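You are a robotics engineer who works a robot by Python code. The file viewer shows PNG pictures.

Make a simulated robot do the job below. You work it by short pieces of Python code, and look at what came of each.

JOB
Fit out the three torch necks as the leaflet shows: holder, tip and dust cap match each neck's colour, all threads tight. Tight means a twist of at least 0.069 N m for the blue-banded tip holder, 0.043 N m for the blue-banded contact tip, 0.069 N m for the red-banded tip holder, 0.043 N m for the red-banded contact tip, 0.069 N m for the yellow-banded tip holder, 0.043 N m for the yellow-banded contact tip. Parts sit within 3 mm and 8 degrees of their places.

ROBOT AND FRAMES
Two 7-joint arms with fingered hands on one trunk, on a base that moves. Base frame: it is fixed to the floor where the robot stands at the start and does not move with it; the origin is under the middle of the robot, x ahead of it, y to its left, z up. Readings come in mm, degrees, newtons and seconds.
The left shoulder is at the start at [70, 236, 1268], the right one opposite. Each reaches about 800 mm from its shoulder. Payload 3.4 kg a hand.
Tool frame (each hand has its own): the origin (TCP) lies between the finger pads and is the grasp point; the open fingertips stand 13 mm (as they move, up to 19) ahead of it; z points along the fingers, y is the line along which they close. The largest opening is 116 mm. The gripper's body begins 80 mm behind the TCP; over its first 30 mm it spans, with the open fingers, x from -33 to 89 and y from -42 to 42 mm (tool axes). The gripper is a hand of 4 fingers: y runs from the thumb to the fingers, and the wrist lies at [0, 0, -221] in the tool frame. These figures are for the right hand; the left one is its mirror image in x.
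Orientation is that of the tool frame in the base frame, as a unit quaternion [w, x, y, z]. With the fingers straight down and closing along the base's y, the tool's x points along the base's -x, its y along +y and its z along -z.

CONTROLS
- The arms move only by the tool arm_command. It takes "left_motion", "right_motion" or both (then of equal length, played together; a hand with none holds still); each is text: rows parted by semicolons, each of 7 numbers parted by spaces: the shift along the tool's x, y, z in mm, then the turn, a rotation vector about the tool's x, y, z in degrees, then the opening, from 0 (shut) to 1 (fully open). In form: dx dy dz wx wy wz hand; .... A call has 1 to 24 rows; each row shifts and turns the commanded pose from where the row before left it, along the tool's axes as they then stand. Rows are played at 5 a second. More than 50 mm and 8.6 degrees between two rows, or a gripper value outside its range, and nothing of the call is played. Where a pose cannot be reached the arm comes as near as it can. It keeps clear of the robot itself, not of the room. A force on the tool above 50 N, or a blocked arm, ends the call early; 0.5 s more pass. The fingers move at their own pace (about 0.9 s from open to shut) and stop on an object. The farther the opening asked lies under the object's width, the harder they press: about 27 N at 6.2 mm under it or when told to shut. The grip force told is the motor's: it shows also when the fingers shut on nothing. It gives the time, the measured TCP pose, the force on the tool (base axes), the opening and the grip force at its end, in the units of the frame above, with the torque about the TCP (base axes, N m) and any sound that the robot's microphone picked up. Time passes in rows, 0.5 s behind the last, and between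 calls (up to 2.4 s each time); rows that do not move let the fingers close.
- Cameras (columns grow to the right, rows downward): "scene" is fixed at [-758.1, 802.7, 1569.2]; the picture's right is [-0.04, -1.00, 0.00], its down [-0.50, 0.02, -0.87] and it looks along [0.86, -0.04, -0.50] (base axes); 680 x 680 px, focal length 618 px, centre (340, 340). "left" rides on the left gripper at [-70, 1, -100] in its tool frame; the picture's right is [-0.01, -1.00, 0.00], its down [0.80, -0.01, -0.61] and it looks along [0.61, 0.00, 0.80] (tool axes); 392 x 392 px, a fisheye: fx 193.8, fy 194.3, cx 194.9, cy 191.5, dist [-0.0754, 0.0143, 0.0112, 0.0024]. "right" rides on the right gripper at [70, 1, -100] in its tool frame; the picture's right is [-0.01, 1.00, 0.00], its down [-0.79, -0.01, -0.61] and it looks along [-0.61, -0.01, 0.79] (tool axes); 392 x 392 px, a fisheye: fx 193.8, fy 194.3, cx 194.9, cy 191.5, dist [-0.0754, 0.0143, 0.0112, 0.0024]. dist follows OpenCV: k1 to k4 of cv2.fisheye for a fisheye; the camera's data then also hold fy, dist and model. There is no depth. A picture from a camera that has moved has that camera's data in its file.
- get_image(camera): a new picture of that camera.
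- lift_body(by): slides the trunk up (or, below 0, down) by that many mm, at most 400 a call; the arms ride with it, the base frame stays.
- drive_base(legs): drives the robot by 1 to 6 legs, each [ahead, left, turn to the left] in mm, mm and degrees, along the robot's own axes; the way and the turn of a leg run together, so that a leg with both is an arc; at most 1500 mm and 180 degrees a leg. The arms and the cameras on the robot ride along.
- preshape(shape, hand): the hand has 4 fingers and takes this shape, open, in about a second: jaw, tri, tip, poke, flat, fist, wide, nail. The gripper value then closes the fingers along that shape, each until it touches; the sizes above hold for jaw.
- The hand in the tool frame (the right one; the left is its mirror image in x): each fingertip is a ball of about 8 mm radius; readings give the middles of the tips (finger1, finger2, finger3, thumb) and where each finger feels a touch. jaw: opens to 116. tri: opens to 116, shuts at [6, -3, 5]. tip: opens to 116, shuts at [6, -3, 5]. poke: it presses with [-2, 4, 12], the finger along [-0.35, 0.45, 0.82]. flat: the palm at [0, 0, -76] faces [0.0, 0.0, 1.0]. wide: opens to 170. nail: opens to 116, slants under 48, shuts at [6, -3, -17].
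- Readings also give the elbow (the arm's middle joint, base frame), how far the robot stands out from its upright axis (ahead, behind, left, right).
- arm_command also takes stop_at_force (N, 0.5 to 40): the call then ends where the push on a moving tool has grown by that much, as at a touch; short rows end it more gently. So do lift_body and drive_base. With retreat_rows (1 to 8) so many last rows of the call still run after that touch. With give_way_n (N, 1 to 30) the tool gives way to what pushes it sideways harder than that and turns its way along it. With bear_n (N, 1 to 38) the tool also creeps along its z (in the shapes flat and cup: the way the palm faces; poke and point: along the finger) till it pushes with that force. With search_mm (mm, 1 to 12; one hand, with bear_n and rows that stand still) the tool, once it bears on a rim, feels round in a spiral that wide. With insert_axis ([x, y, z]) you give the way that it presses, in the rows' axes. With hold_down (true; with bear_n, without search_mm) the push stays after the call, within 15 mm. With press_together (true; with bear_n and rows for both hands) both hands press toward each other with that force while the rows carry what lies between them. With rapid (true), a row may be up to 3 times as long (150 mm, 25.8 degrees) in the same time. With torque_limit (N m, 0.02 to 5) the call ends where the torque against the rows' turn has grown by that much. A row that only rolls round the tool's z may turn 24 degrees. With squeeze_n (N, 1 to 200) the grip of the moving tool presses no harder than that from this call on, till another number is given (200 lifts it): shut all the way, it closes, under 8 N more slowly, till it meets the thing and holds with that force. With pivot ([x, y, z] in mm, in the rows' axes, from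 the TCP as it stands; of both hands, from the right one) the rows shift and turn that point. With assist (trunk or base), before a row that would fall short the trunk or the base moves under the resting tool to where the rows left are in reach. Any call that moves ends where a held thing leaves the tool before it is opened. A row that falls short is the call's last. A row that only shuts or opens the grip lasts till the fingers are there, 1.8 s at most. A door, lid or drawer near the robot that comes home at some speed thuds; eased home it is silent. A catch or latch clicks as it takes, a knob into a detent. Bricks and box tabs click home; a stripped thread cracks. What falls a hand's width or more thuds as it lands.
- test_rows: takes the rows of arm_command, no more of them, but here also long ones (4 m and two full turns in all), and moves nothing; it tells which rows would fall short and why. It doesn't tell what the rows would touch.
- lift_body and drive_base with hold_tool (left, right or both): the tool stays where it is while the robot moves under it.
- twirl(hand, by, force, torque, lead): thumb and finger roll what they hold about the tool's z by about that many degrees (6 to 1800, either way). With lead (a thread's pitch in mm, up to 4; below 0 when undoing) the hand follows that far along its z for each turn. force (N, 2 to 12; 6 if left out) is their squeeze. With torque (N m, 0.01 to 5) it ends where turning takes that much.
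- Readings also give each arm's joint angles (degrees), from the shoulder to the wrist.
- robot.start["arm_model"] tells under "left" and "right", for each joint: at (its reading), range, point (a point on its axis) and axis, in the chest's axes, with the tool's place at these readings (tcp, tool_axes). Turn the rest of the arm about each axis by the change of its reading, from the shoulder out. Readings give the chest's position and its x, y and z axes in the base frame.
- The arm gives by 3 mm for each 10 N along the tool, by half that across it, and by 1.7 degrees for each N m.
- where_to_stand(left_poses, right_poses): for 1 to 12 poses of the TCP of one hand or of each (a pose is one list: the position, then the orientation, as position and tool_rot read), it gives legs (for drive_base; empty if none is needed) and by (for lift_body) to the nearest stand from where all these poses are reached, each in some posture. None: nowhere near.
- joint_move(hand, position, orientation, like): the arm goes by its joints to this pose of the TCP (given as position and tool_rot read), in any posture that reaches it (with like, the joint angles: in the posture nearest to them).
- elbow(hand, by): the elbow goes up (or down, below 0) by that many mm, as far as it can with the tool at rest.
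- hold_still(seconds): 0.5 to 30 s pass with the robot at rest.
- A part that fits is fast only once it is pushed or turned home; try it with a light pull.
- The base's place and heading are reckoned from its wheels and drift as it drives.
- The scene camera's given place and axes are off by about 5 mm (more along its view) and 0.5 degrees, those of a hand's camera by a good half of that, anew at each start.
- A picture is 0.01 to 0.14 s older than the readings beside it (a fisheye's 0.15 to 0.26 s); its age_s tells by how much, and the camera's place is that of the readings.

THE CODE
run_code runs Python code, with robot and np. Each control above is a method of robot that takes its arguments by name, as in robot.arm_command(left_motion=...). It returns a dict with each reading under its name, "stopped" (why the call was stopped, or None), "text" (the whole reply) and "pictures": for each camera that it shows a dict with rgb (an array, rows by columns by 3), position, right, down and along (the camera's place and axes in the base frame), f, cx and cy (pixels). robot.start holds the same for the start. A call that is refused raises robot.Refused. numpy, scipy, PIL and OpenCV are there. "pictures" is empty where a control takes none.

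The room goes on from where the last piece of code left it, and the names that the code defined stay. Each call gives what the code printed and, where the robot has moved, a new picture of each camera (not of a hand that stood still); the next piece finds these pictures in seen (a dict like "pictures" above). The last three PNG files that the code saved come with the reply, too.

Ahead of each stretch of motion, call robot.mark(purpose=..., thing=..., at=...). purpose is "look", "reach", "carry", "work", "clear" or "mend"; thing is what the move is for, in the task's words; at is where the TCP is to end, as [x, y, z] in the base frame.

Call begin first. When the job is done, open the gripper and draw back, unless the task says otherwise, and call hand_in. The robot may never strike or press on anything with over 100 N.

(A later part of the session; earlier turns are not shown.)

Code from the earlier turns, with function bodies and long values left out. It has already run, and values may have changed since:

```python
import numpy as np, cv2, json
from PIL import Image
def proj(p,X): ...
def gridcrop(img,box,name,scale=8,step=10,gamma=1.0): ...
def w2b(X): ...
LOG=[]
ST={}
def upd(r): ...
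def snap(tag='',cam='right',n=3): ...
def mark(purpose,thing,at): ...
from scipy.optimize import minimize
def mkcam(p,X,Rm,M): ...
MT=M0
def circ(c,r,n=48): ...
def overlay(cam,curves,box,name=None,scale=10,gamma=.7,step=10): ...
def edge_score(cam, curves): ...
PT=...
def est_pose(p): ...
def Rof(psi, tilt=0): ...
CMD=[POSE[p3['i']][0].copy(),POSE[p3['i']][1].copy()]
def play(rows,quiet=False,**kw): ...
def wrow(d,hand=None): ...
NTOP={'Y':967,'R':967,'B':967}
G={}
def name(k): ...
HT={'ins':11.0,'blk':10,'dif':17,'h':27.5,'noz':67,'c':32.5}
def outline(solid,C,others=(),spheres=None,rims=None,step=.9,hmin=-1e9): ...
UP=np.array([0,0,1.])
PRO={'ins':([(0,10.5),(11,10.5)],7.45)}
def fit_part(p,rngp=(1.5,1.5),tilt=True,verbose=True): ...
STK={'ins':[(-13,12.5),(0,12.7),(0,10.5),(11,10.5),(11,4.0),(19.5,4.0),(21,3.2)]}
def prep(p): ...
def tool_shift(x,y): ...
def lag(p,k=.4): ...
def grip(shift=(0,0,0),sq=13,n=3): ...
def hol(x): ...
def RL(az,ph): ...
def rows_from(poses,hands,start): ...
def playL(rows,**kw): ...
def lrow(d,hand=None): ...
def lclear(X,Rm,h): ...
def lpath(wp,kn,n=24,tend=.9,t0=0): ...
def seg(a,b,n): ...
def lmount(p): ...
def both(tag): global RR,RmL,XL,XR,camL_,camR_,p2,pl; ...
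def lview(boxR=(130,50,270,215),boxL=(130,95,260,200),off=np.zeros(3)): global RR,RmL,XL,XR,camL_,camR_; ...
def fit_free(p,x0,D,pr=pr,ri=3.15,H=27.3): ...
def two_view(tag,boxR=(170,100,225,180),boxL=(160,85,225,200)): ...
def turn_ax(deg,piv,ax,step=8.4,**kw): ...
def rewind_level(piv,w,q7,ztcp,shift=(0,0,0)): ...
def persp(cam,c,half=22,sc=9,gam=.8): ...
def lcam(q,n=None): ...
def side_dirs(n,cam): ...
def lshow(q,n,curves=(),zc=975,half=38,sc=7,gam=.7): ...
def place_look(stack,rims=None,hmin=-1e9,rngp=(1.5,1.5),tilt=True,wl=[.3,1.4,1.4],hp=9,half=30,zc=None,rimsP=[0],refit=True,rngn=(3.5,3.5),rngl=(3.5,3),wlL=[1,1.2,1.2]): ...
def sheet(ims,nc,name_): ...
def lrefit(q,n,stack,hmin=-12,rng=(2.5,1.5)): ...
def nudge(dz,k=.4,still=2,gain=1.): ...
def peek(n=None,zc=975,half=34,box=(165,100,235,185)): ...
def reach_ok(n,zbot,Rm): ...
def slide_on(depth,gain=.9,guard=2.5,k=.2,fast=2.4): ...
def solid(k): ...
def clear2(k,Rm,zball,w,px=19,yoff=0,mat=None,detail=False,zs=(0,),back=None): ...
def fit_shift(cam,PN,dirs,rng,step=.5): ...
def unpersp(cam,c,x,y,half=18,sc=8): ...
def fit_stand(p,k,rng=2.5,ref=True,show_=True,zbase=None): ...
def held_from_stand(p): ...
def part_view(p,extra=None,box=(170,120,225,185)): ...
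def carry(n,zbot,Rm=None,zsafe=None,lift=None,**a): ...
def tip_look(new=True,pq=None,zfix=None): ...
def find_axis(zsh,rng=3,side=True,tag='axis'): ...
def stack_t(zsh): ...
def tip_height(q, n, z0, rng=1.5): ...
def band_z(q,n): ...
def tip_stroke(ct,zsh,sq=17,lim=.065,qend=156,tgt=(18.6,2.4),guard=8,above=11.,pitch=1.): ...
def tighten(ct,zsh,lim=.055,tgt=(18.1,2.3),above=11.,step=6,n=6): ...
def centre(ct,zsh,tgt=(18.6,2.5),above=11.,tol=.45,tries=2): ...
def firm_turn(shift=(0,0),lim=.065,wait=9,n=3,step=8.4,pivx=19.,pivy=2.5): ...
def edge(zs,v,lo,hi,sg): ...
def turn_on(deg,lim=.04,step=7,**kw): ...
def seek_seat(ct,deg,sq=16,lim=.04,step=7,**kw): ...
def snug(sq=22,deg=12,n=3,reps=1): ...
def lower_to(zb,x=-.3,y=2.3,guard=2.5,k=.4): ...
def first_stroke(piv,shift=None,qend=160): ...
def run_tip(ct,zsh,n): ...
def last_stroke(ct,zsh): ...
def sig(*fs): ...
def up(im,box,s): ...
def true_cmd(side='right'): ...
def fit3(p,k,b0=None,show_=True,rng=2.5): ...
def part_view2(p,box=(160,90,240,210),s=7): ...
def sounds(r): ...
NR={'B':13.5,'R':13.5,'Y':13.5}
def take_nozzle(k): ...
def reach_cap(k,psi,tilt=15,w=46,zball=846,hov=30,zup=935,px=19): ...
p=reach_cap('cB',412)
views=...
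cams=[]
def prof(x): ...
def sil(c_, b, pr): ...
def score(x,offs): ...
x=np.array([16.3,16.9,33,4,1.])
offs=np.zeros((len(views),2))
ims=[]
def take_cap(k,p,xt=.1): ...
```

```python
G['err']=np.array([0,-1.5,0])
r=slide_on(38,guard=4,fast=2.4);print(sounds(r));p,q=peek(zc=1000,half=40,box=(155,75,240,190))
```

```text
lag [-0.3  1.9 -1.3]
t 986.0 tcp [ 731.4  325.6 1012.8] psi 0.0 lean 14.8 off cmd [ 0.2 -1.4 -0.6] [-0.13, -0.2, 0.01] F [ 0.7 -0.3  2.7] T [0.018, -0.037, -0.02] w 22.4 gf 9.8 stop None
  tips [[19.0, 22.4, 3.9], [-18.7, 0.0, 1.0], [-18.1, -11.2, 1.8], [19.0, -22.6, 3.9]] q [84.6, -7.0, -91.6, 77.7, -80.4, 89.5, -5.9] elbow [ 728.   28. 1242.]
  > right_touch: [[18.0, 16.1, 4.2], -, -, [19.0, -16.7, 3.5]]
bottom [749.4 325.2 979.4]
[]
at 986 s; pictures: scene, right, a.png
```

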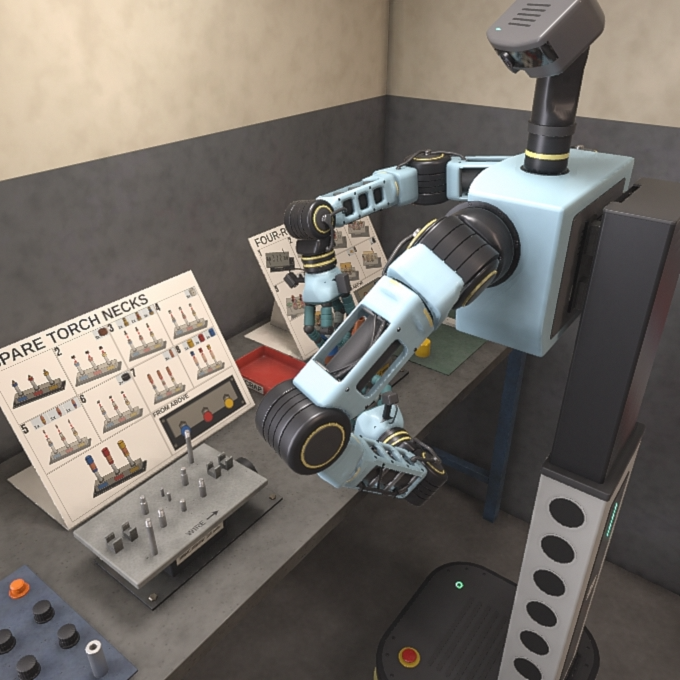

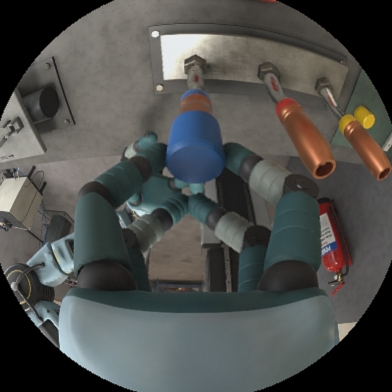

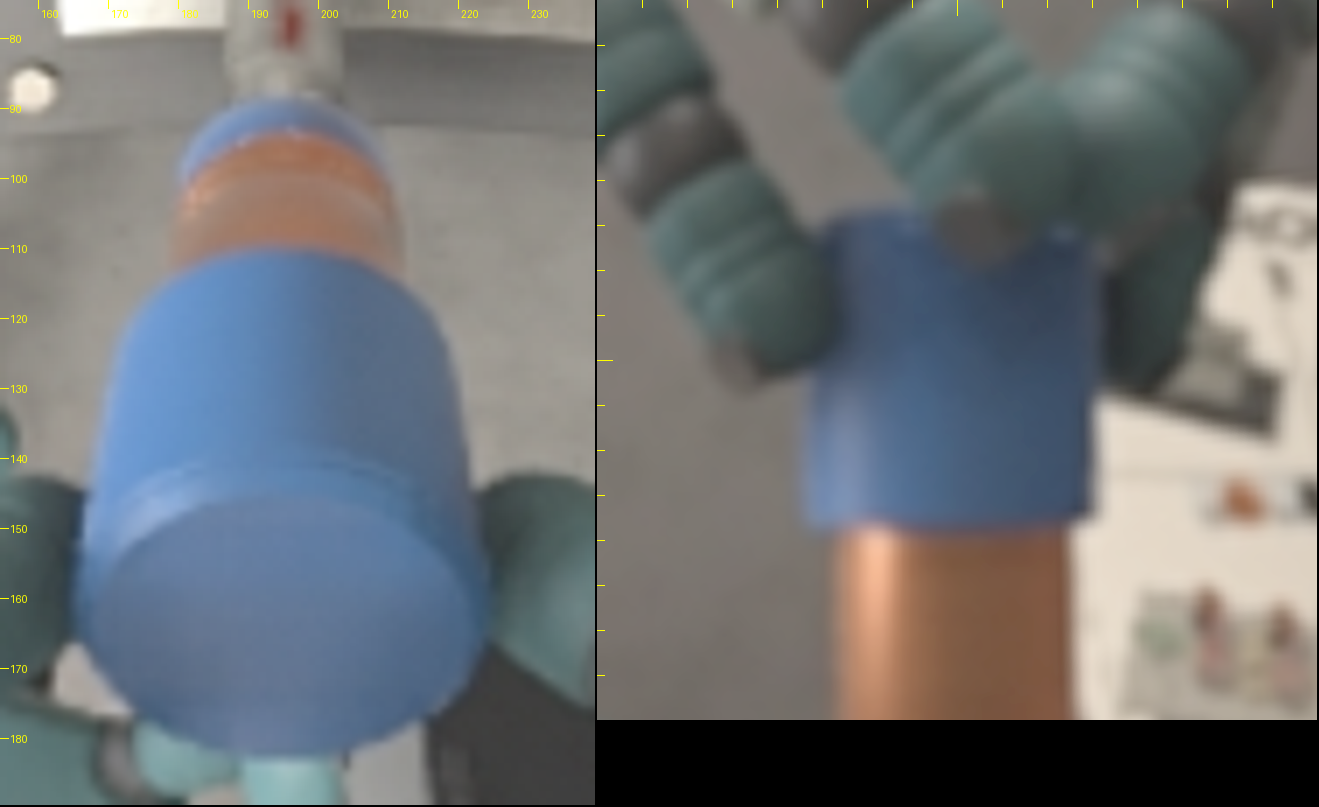

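```python
CMD[0]=true_cmd();mark('work',name('cB'),CMD[0]-[0,0,3])
r=play([wrow([0,0,-1.])]*7+[wrow([0,0,0])],squeeze_n=25,stop_at_force=20)
print(sounds(r));p,q=peek(zc=1000,half=40,box=(155,75,240,190))
```

```text
t 987.7 tcp [ 731.7  326.5 1011.5] psi 0.3 lean 14.4 off cmd [0.6 0.5 5.8] [-0.04, -0.6, 0.26] F [-1.4 -0.5 16.1] T [0.015, -0.286, 0.03] w 23.3 gf 25.0 stop None
  tips [[19.3, 20.8, 2.6], [-18.3, -1.5, 0.8], [-18.1, -11.2, 1.8], [18.5, -20.7, 2.7]] q [84.4, -7.0, -92.0, 77.7, -80.9, 89.0, -6.1] elbow [ 731.   25. 1241.]
  > right_touch: [[17.9, 16.5, 3.3], -, -, [19.3, -15.8, 2.5]]
[]
at 988 s; pictures: scene, a.png
```

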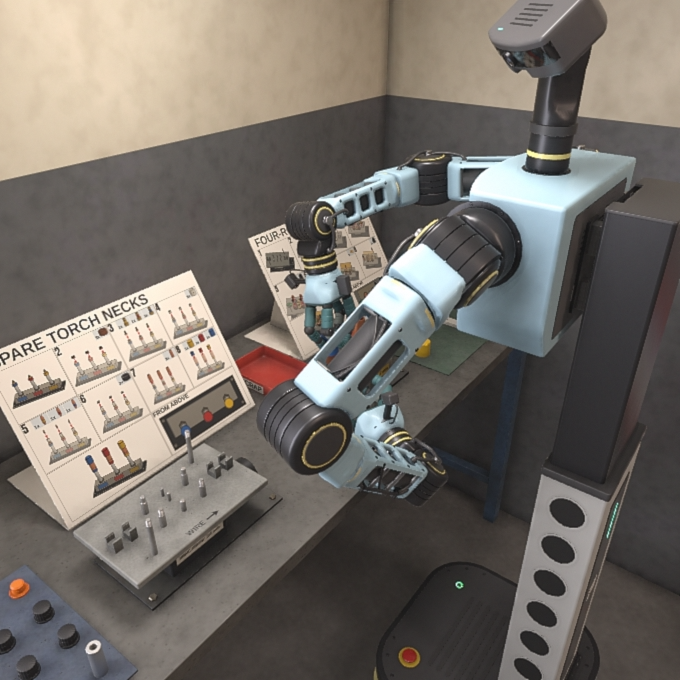

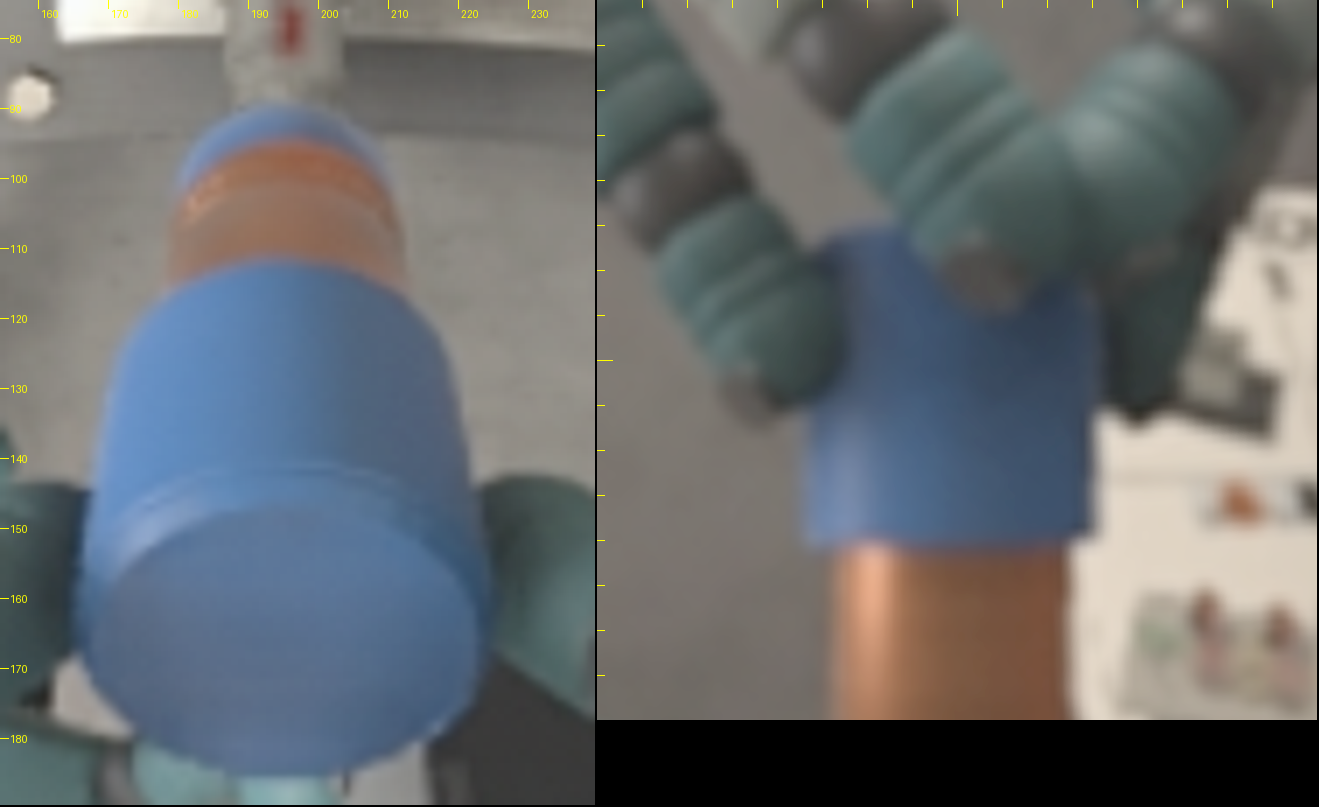

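```python
r=play([wrow([0,0,2.2])]*3+[wrow([0,0,1.4])]+[wrow([0,0,0])]*2,squeeze_n=18);print(sounds(r))
p,q=peek(zc=1000,half=40,box=(155,75,240,190))
```

```text
t 989.3 tcp [ 731.8  325.4 1013.3] psi 0.2 lean 14.7 off cmd [ 0.6 -0.6 -0.4] [-0.16, -0.3, 0.17] F [ 0.   0.3 -0.1] T [-0.013, 0.015, 0.01] w 22.5 gf 17.7 stop None
  tips [[19.3, 20.8, 2.6], [-18.3, -1.5, 0.8], [-18.1, -11.2, 1.8], [17.8, -22.2, 3.8]] q [84.7, -6.9, -91.6, 77.9, -80.3, 89.5, -5.9] elbow [ 730.   26. 1241.]
  > right_mean force: [-0.04, 0.03, -0.09]
  > right_touch: [[18.4, 16.0, 3.9], -, -, [19.2, -17.4, 4.2]]
[]
at 989 s; pictures: scene, right, a.png
```

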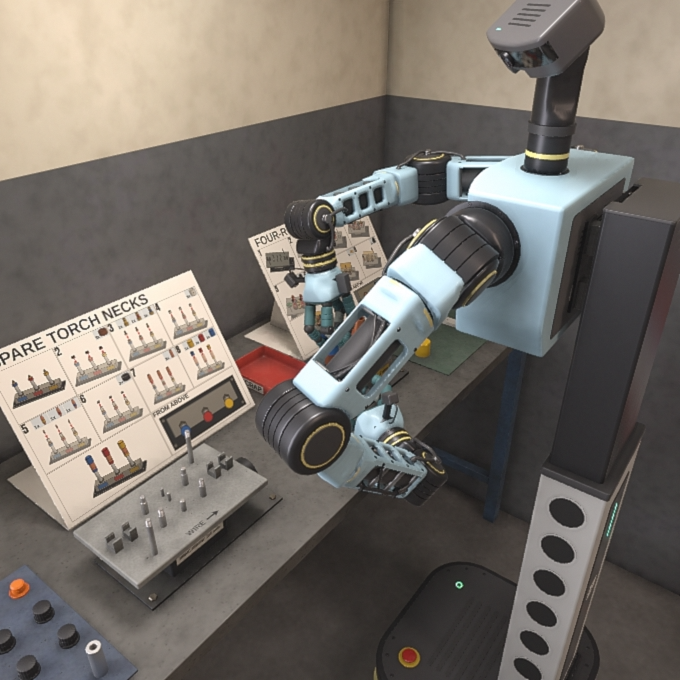

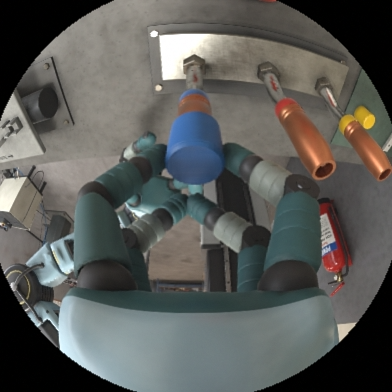

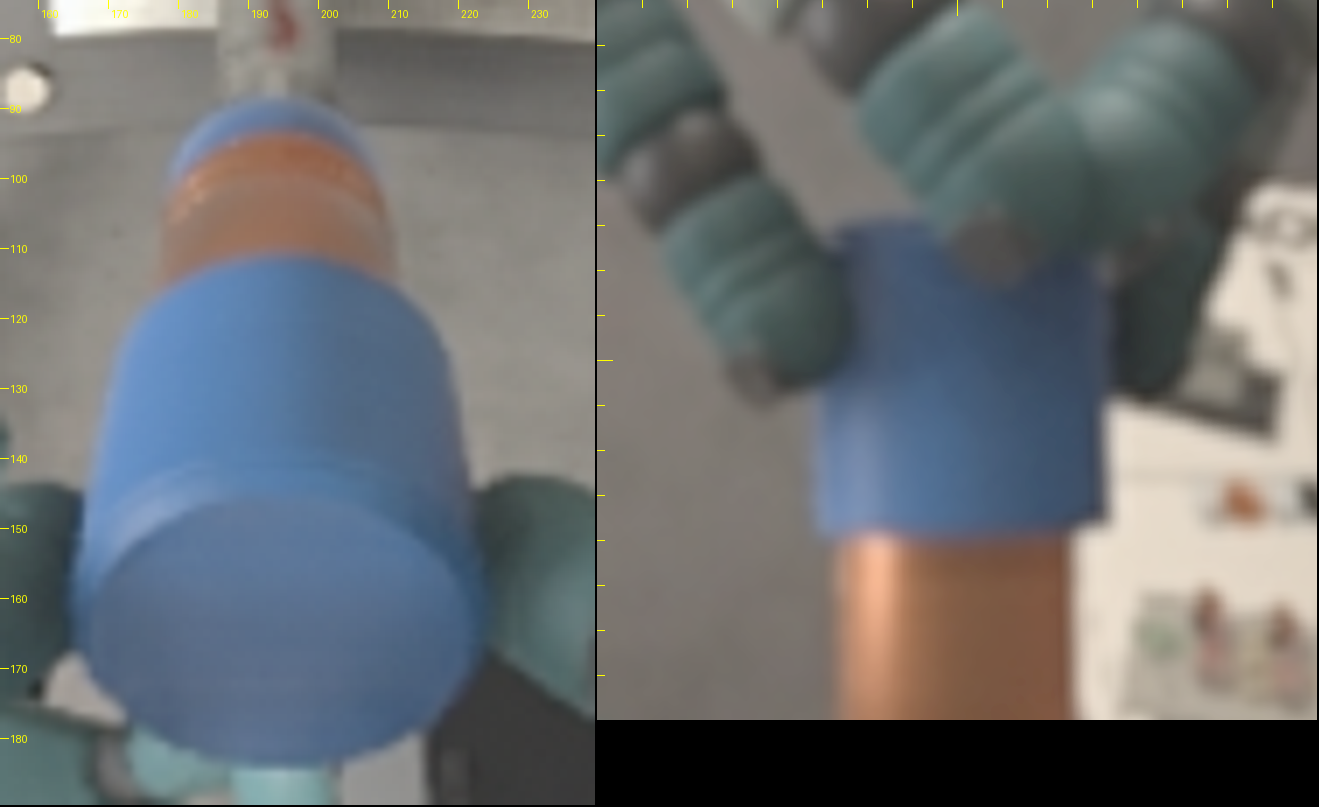

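```python
r=play([wrow([0,0,1.])]*2+[wrow([0,0,0])]*2);print(sounds(r))
p,q=peek(zc=1000,half=40,box=(155,75,240,190))
```

```text
t 990.1 tcp [ 731.8  325.4 1015.7] psi 0.2 lean 14.7 off cmd [ 0.6 -0.6 -0. ] [-0.16, -0.3, 0.17] F [-0.1 -0.2 -0.9] T [-0.023, -0.019, -0.06] w 22.5 gf 17.8 stop None
  tips [[19.3, 20.8, 2.6], [-18.3, -1.5, 0.8], [-18.1, -11.2, 1.8], [17.8, -22.2, 3.8]] q [84.8, -7.0, -91.5, 77.7, -80.2, 89.7, -5.9] elbow [ 726.   27. 1240.]
  > right_mean force: [-0.1, -0.17, 0.0]
  > right_touch: [[18.1, 16.7, 3.5], -, -, [19.6, -16.9, 4.3]]
[]
at 990 s; pictures: scene, a.png
```

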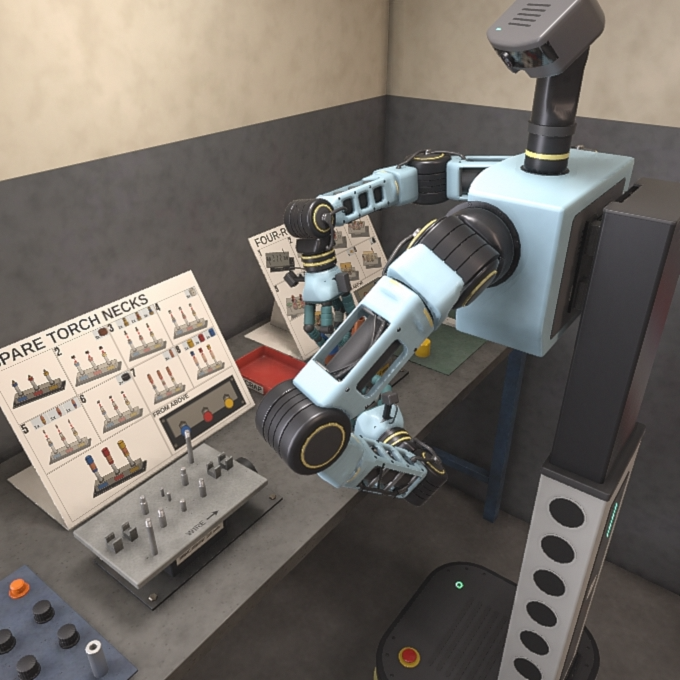

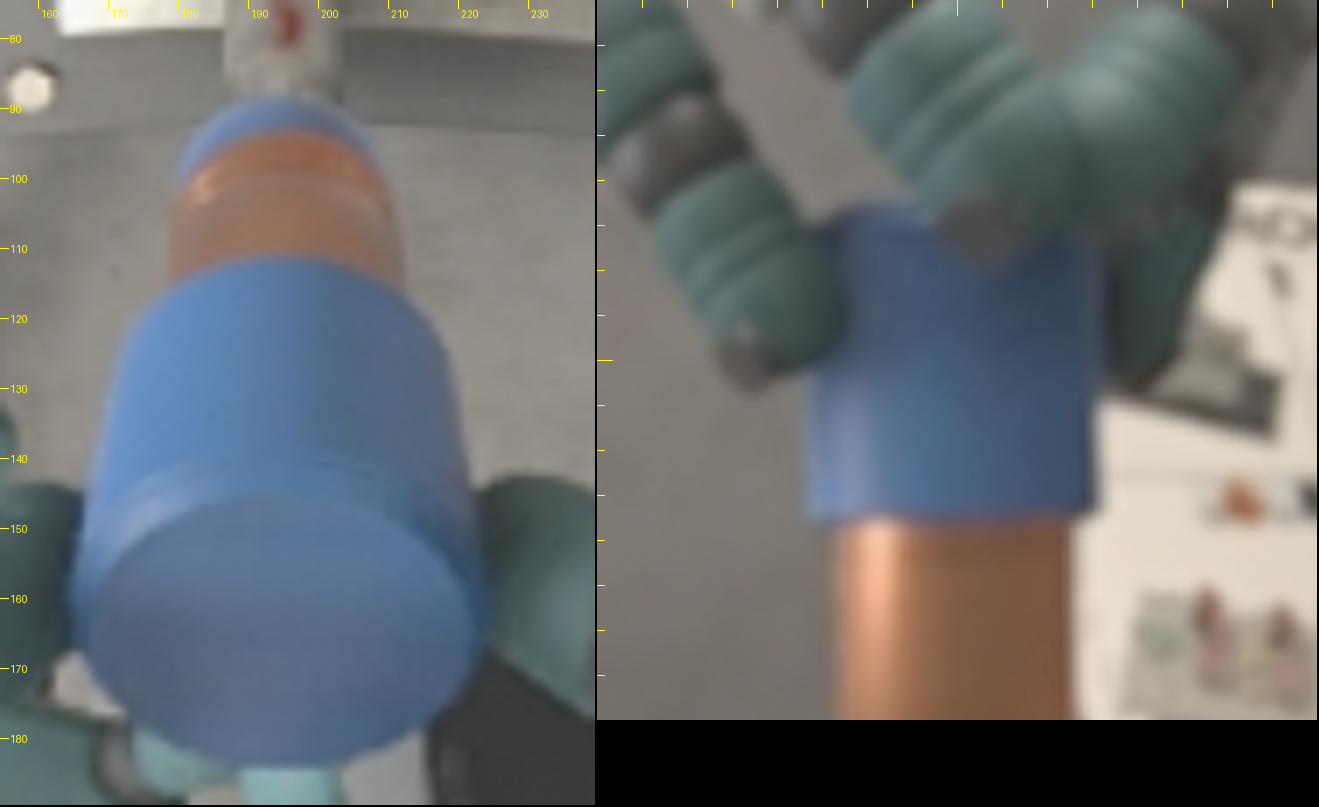

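```python
qs=[x for x in LOG if x['cam']=='left'][-5:];print([x['tag'] for x in qs])
sheet([lshow(x,'B',[],985,48,8)[:,220:548] for x in qs],5,'a.png')
```

```text
['side cB B', 'peek side', 'peek side', 'peek side', 'peek side']
at 990 s; pictures: a.png
```

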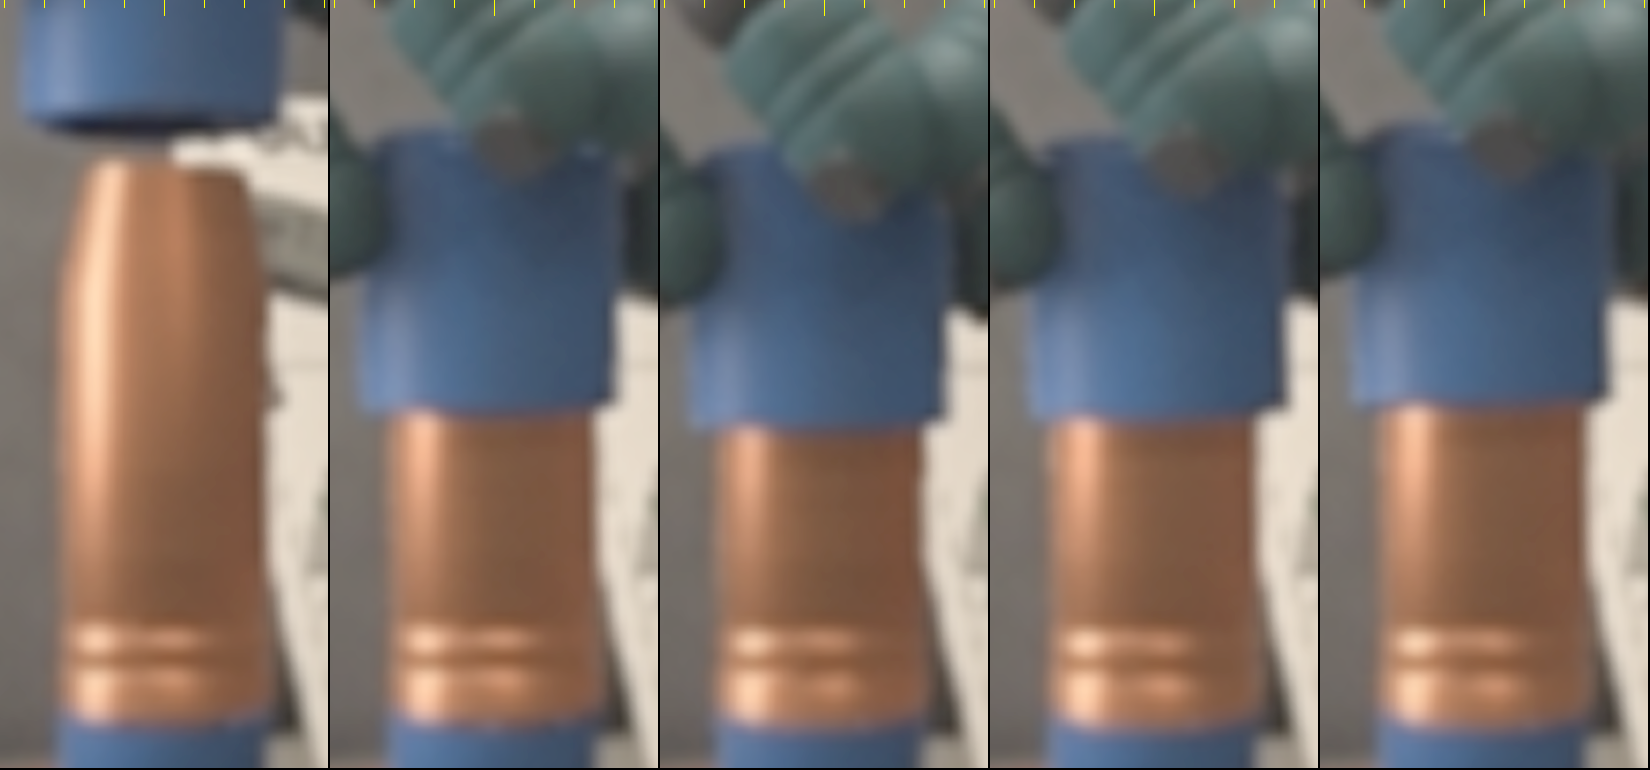

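```python
r=play([wrow([0,0,-1.5])]*2+[wrow([0,0,-1.2])]*10+[wrow([0,0,0])]*2,squeeze_n=200,stop_at_force=30)
print(sounds(r));q=snap('press side','left',5);qs.append(q)
sheet([lshow(x,'B',[],985,48,8)[:,220:548] for x in (qs[0],qs[2],q)],3,'a.png')
```

```text
t 993.1 tcp [ 732.   325.1 1007.7] psi 0.1 lean 14.2 off cmd [ 0.8 -0.9  7. ] [-0.01, -0.76, 0.1] F [-1.1  1.2 20.9] T [0.002, -0.348, -0.02] w 23.7 gf 26.6 stop None
  tips [[19.3, 20.8, 2.6], [-18.3, -1.5, 0.8], [-18.1, -11.2, 1.8], [17.5, -21.5, 2.6]] q [84.2, -7.1, -92.3, 77.5, -81.2, 88.7, -6.1] elbow [ 730.   25. 1239.]
  > right_mean force: [-0.85, -0.75, 21.87]
  > right_touch: [[18.3, 15.9, 2.3], -, -, [17.3, -16.3, 3.9]]
[]
at 993 s; pictures: scene, right, a.png
```

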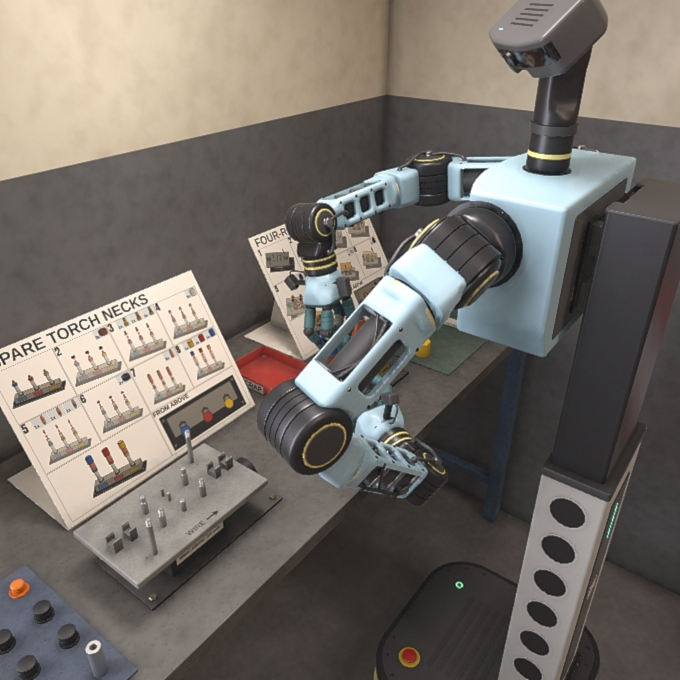

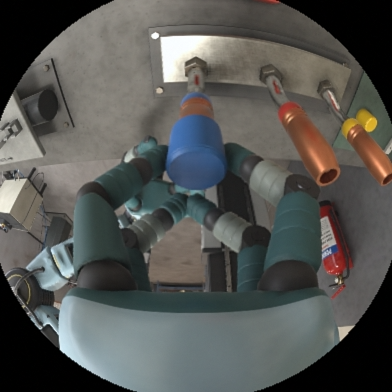

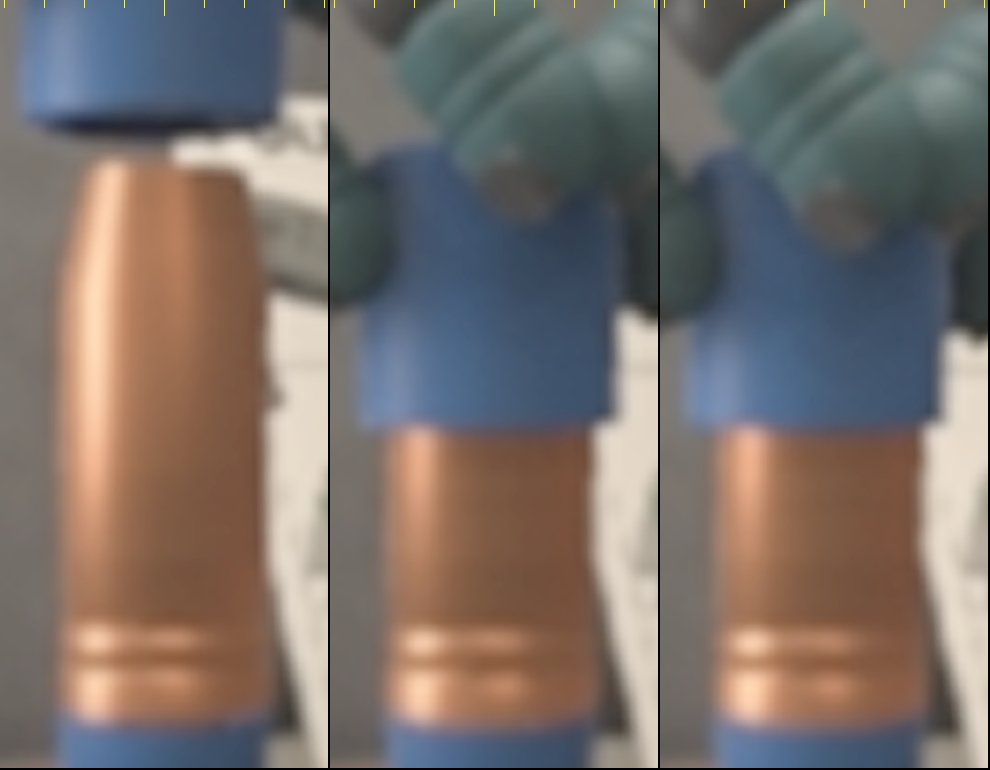

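```python
mark('clear',name('cB'),CMD[0]+[0,0,50])
play([wrow([0,0,3.])]*3+[wrow([0,0,0],46/116)],squeeze_n=12,quiet=True)
NTOP['B']=1014.5;NR['B']=17;q=snap('cap side','left',5);Image.fromarray(lshow(q,'B',[],985,48,8)).save('c.png');CMD[0]=true_cmd()
p=reach_cap('cR',352)
```

```text
rows 15 clear 25.6 ('B', 3)
t 999.3 tcp [795.5 -62.7 888.2] psi 352.0 lean 15.0 off cmd [3.9 1.4 2.5] [-0.21, 0.03, -0.01] F [-0.1  0.1 -0.5] T [-0.019, 0.023, 0.01] w 46.3 gf 0.0 stop None
  tips [[18.8, 30.4, 3.9], [-19.4, 30.0, 4.5], [-18.7, -31.3, 5.1], [19.0, -31.4, 4.9]] q [72.4, 56.7, -96.8, 98.0, -91.4, 80.1, -41.1] elbow [ 628. -248. 1211.]
  > right_mean force: [-0.03, 0.12, -0.13]
cR seen [811.5 -65.6 857.2] vs map [3.1 0.9] radii [16.5] score 4.6 pinch [811.6 -65.  878.6]
cR at [810.3 -65.4 824.2] vs map [1.8 1.1] 5.8 | from pinch: x -1.42 y 0.64 pinch z 879.3
at 999 s; pictures: scene, right, c.png, b.png, a.png
```

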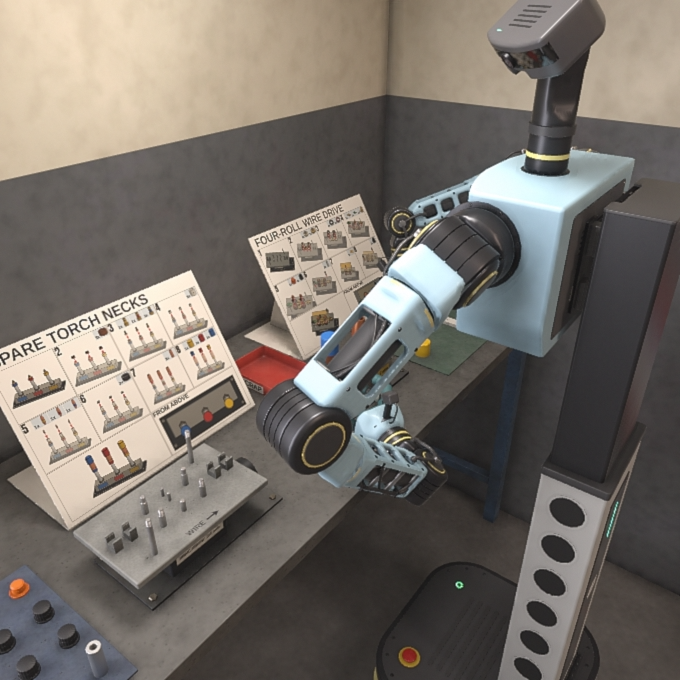

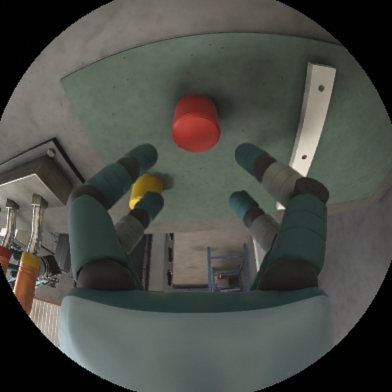

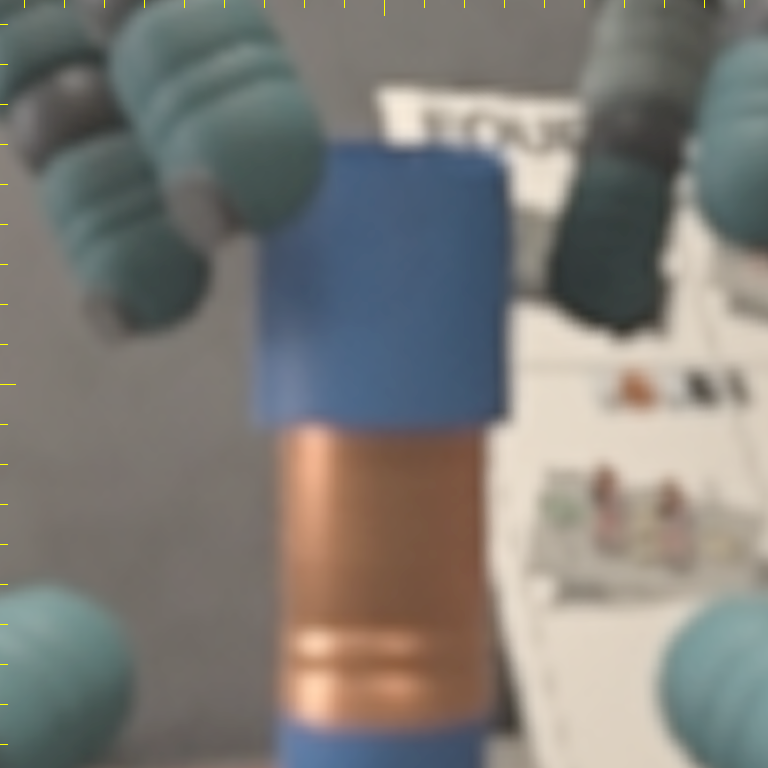

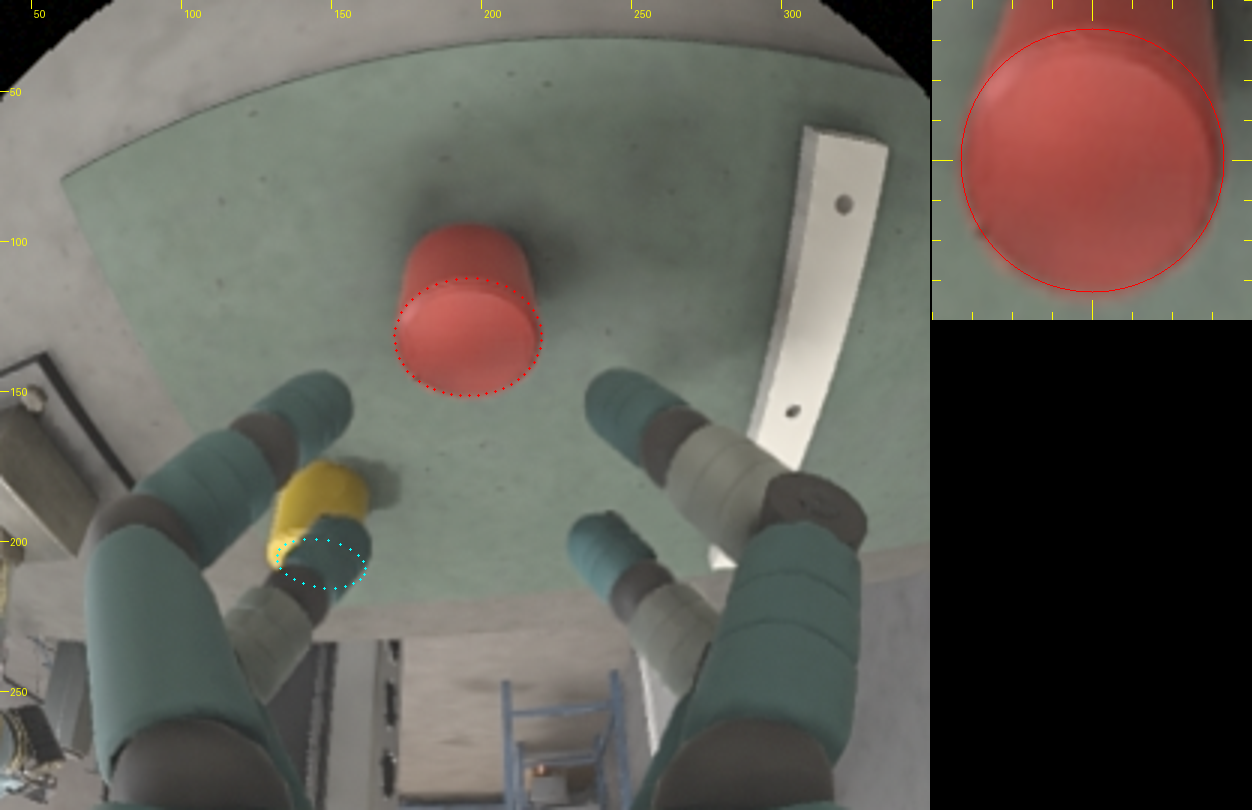

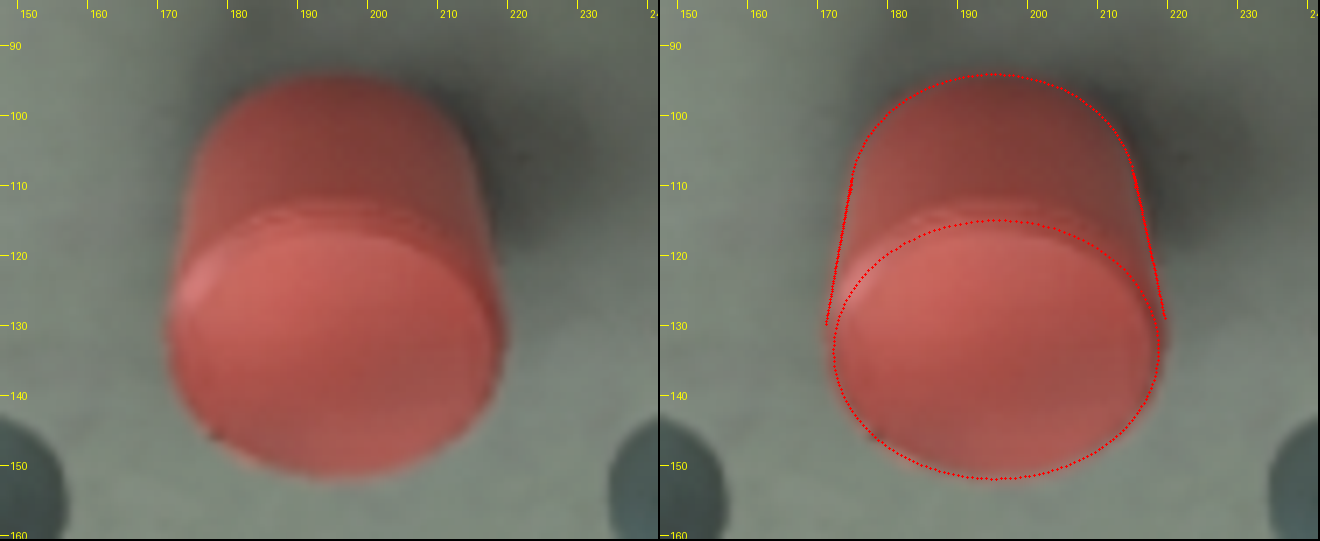

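```python
take_cap('cR',p,xt=.3)
```

```text
cR at [810.3 -65.4 824.2] vs map [1.8 1.1] 5.8 | from pinch: x -1.42 y 0.64 pinch z 879.3
move [ -0.4   1.5 -31.5] lag [3.1 2.3 1.6]
t 1001.3 tcp [790.1 -62.1 856. ] psi 352.0 lean 15.0 off cmd [-2.9 -0.1 -0.3] [-0.21, 0.03, -0.01] F [-0.  -0.8  0.1] T [0.0, 0.0, -0.01] w 46.3 gf 0.0 stop None
  tips [[18.8, 30.4, 3.9], [-19.4, 30.0, 4.5], [-18.7, -31.3, 5.1], [19.0, -31.4, 4.9]] q [69.1, 54.5, -97.9, 94.6, -93.2, 76.5, -42.0] elbow [ 628. -239. 1196.]
  > right_mean force: [0.24, 0.48, -0.19]
cR at [808.3 -65.9 824.2] vs map [-0.1  0.7] 5.4 | from pinch: x 0.86 y 2.62 pinch z 847.5
t 1003.9 tcp [792.4 -63.6 854.1] psi 352.0 lean 15.0 off cmd [-0.9 -0.3 -2.2] [-0.21, 0.03, -0.01] F [ 0.1 -0.6  0.2] T [-0.015, -0.013, 0.02] w 16.3 gf 6.9 stop None
  tips [[18.9, 24.6, 4.1], [-18.4, 6.2, 5.2], [-19.1, -5.9, 5.0], [18.0, -20.4, 5.6]] q [69.0, 54.5, -97.9, 94.4, -93.2, 76.4, -42.2] elbow [ 628. -239. 1196.]
  > right_mean force: [0.08, -0.17, 0.14]
  > right_touch: [[18.1, 18.6, 5.3], -, -, [18.8, -13.9, 5.4]]
10.2 [[19.5, 23.8, 3.1], [-18.6, 5.2, 5.2], [-19.1, -5.9, 5.0], [17.7, -20.3, 3.8]] [[18.2, 19.0, 4.6], None, None, [18.6, -13.7, 3.5]]
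cR at [810.  -67.6 824.2] vs map [ 1.6 -1. ] 5.5 | from pinch: x 1.36 y 2.27 pinch z 845.4
in hand: top [17.36, 2.4, -7.45] bot [25.94, 2.26, 24.41] tilt in tool [14.9 -0.2] tilt in world [-0.  0.] 4.3
at 1004 s; pictures: scene, right, a.png
```

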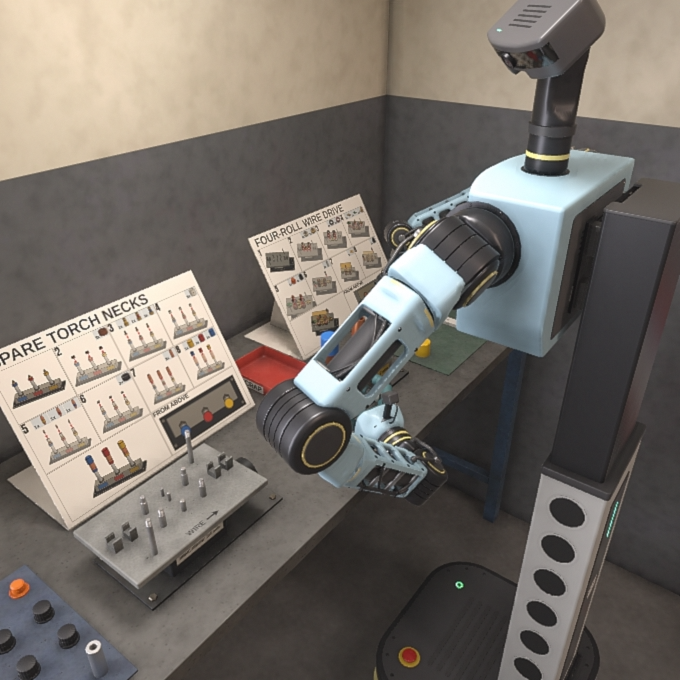

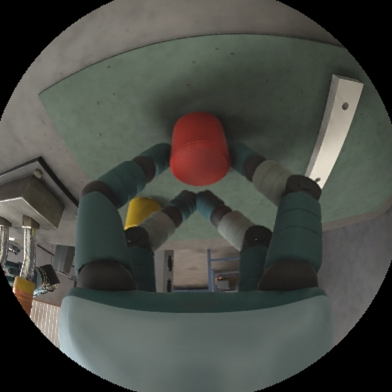

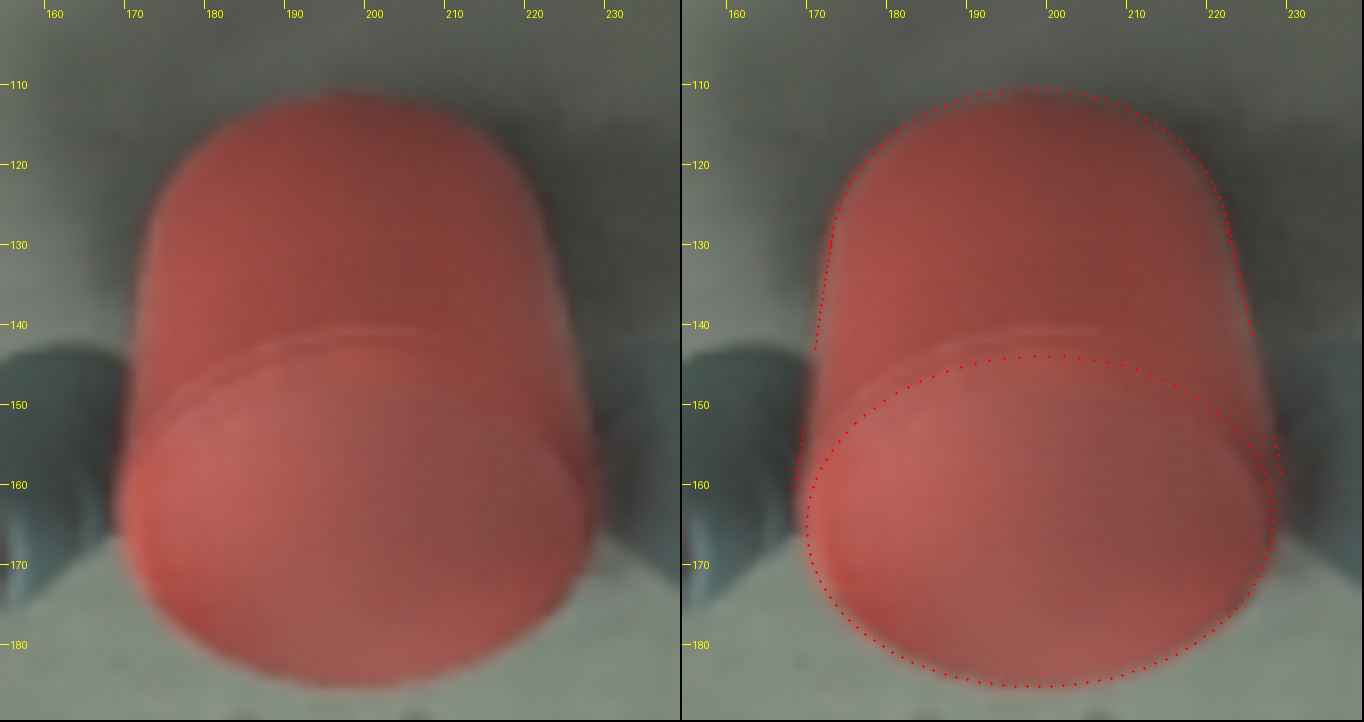

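```python
CMD[0]=true_cmd()
carry('R',1020,Rm=Rof(358,15),lift=915,zsafe=1038)
place_look(STK['noz'],rims=[0,2,5],tilt=False,rngp=(1.5,1.5),zc=1015,half=32,hp=30,rngl=(2.5,2.5),refit=False);print(true_cmd(),CMD[0])
```

```text
rows 14 clear 2.4 ('R', 13)
t 1008.5 tcp [ 729.6  239.9 1049. ] psi 357.8 lean 14.9 off cmd [ 0.1  0.5 -1.3] [-0.11, -0.09, -0.16] F [-0.1 -0.2 -0.3] T [-0.001, -0.014, 0.0] w 15.0 gf 10.3 stop None
  tips [[18.7, 23.3, 5.6], [-18.6, 5.2, 5.2], [-19.1, -5.9, 5.0], [18.2, -19.0, 5.7]] q [88.3, 12.0, -88.4, 98.6, -76.6, 91.9, -1.2] elbow [ 733.  -66. 1260.]
  > right_mean force: [0.09, -0.1, -0.25]
  > right_touch: [[18.1, 18.4, 4.9], -, -, [19.0, -14.0, 3.7]]
left refit -0.72 0.25 -0.21
right: neck vs map [ 1.2 -0.9] 4.6 err x 2.12 (corr 3.39) y 1.79 | left: err -0.83 (right says 0.07) dz -3.05 score 4.6 | bottom z 1016.9 | joint err [ 1.8 -2.1] tool 1.9 2.04
[ 729.7  240.  1050. ] [ 729.6  239.4 1050.3]
at 1009 s; pictures: scene, right, a.png
```

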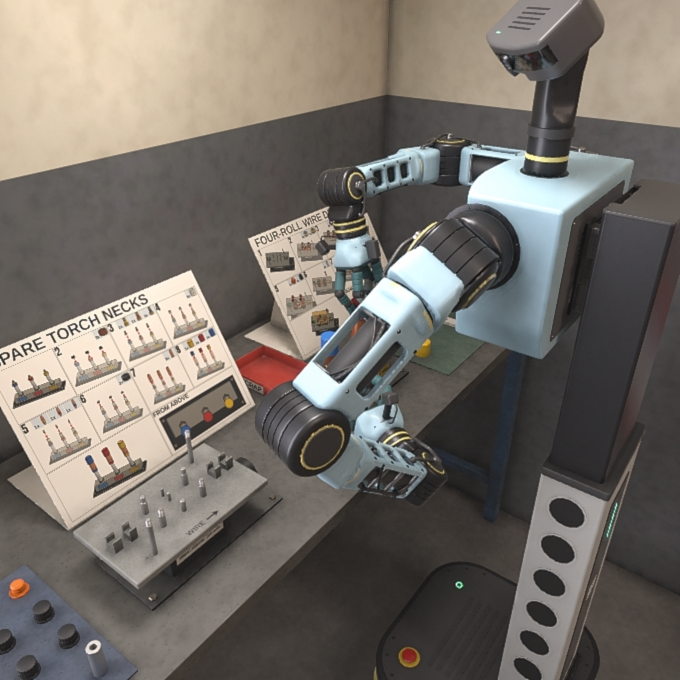

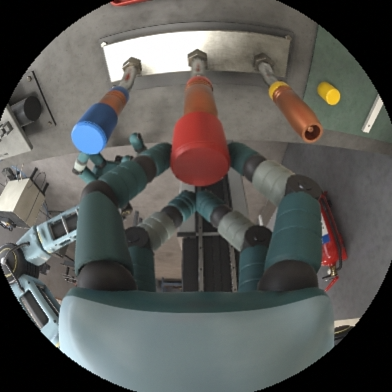

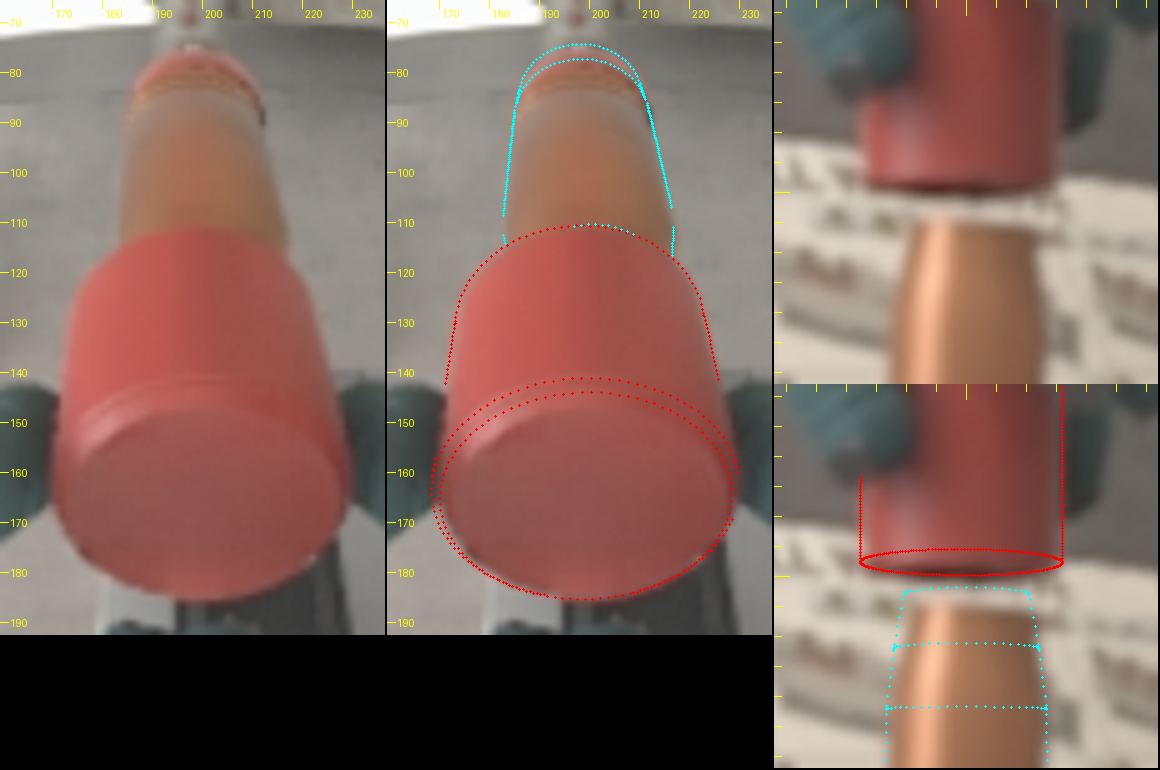

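```python
G['err']=np.array([.5,-2.0,0])
r=slide_on(40,guard=4,fast=2.4);print(sounds(r));upd(robot.hold_still(seconds=.5));print(w2b(ST['right_mean force']))
p=snap('peek');q=snap('cap side','left',5)
sheet([np.array(gridcrop(p['rgb'],(155,75,240,190),None,7,10,.7)),lshow(q,'R',[],985,48,8)],2,'a.png')
```

```text
lag [-0.8  1.  -0.1]
  (cmd was [ 729.2  238.7 1010.2] )
t 1013.4 tcp [ 730.7  238.4 1011.4] psi 357.8 lean 14.8 off cmd [0. 0. 0.] [-0.16, -0.19, -0.16] F [-0.7  0.1  2.7] T [-0.017, -0.027, -0.03] w 15.0 gf 9.1 stop stopped in row 20 (right hand): the force on the tool changed by as much as was asked; the commanded pose now lies on the row's line, as far along as the tool got
  tips [[19.1, 24.1, 3.6], [-18.6, 5.2, 5.2], [-19.1, -5.9, 5.0], [18.2, -19.0, 5.7]] q [85.0, 12.2, -91.6, 98.0, -80.4, 88.7, -2.6] elbow [ 733.  -65. 1240.]
  > right_touch: [[17.4, 17.5, 4.1], -, -, [18.3, -14.3, 5.0]]
  > stopped in row 20 (right hand): the force on the tool changed by as much as was asked; the commanded pose now lies on the row's line, as far along as the tool got
bottom [749.5 235.4 981.2]
[]
[-0.8  0.2  2.5]
at 1014 s; pictures: scene, right, a.png
```

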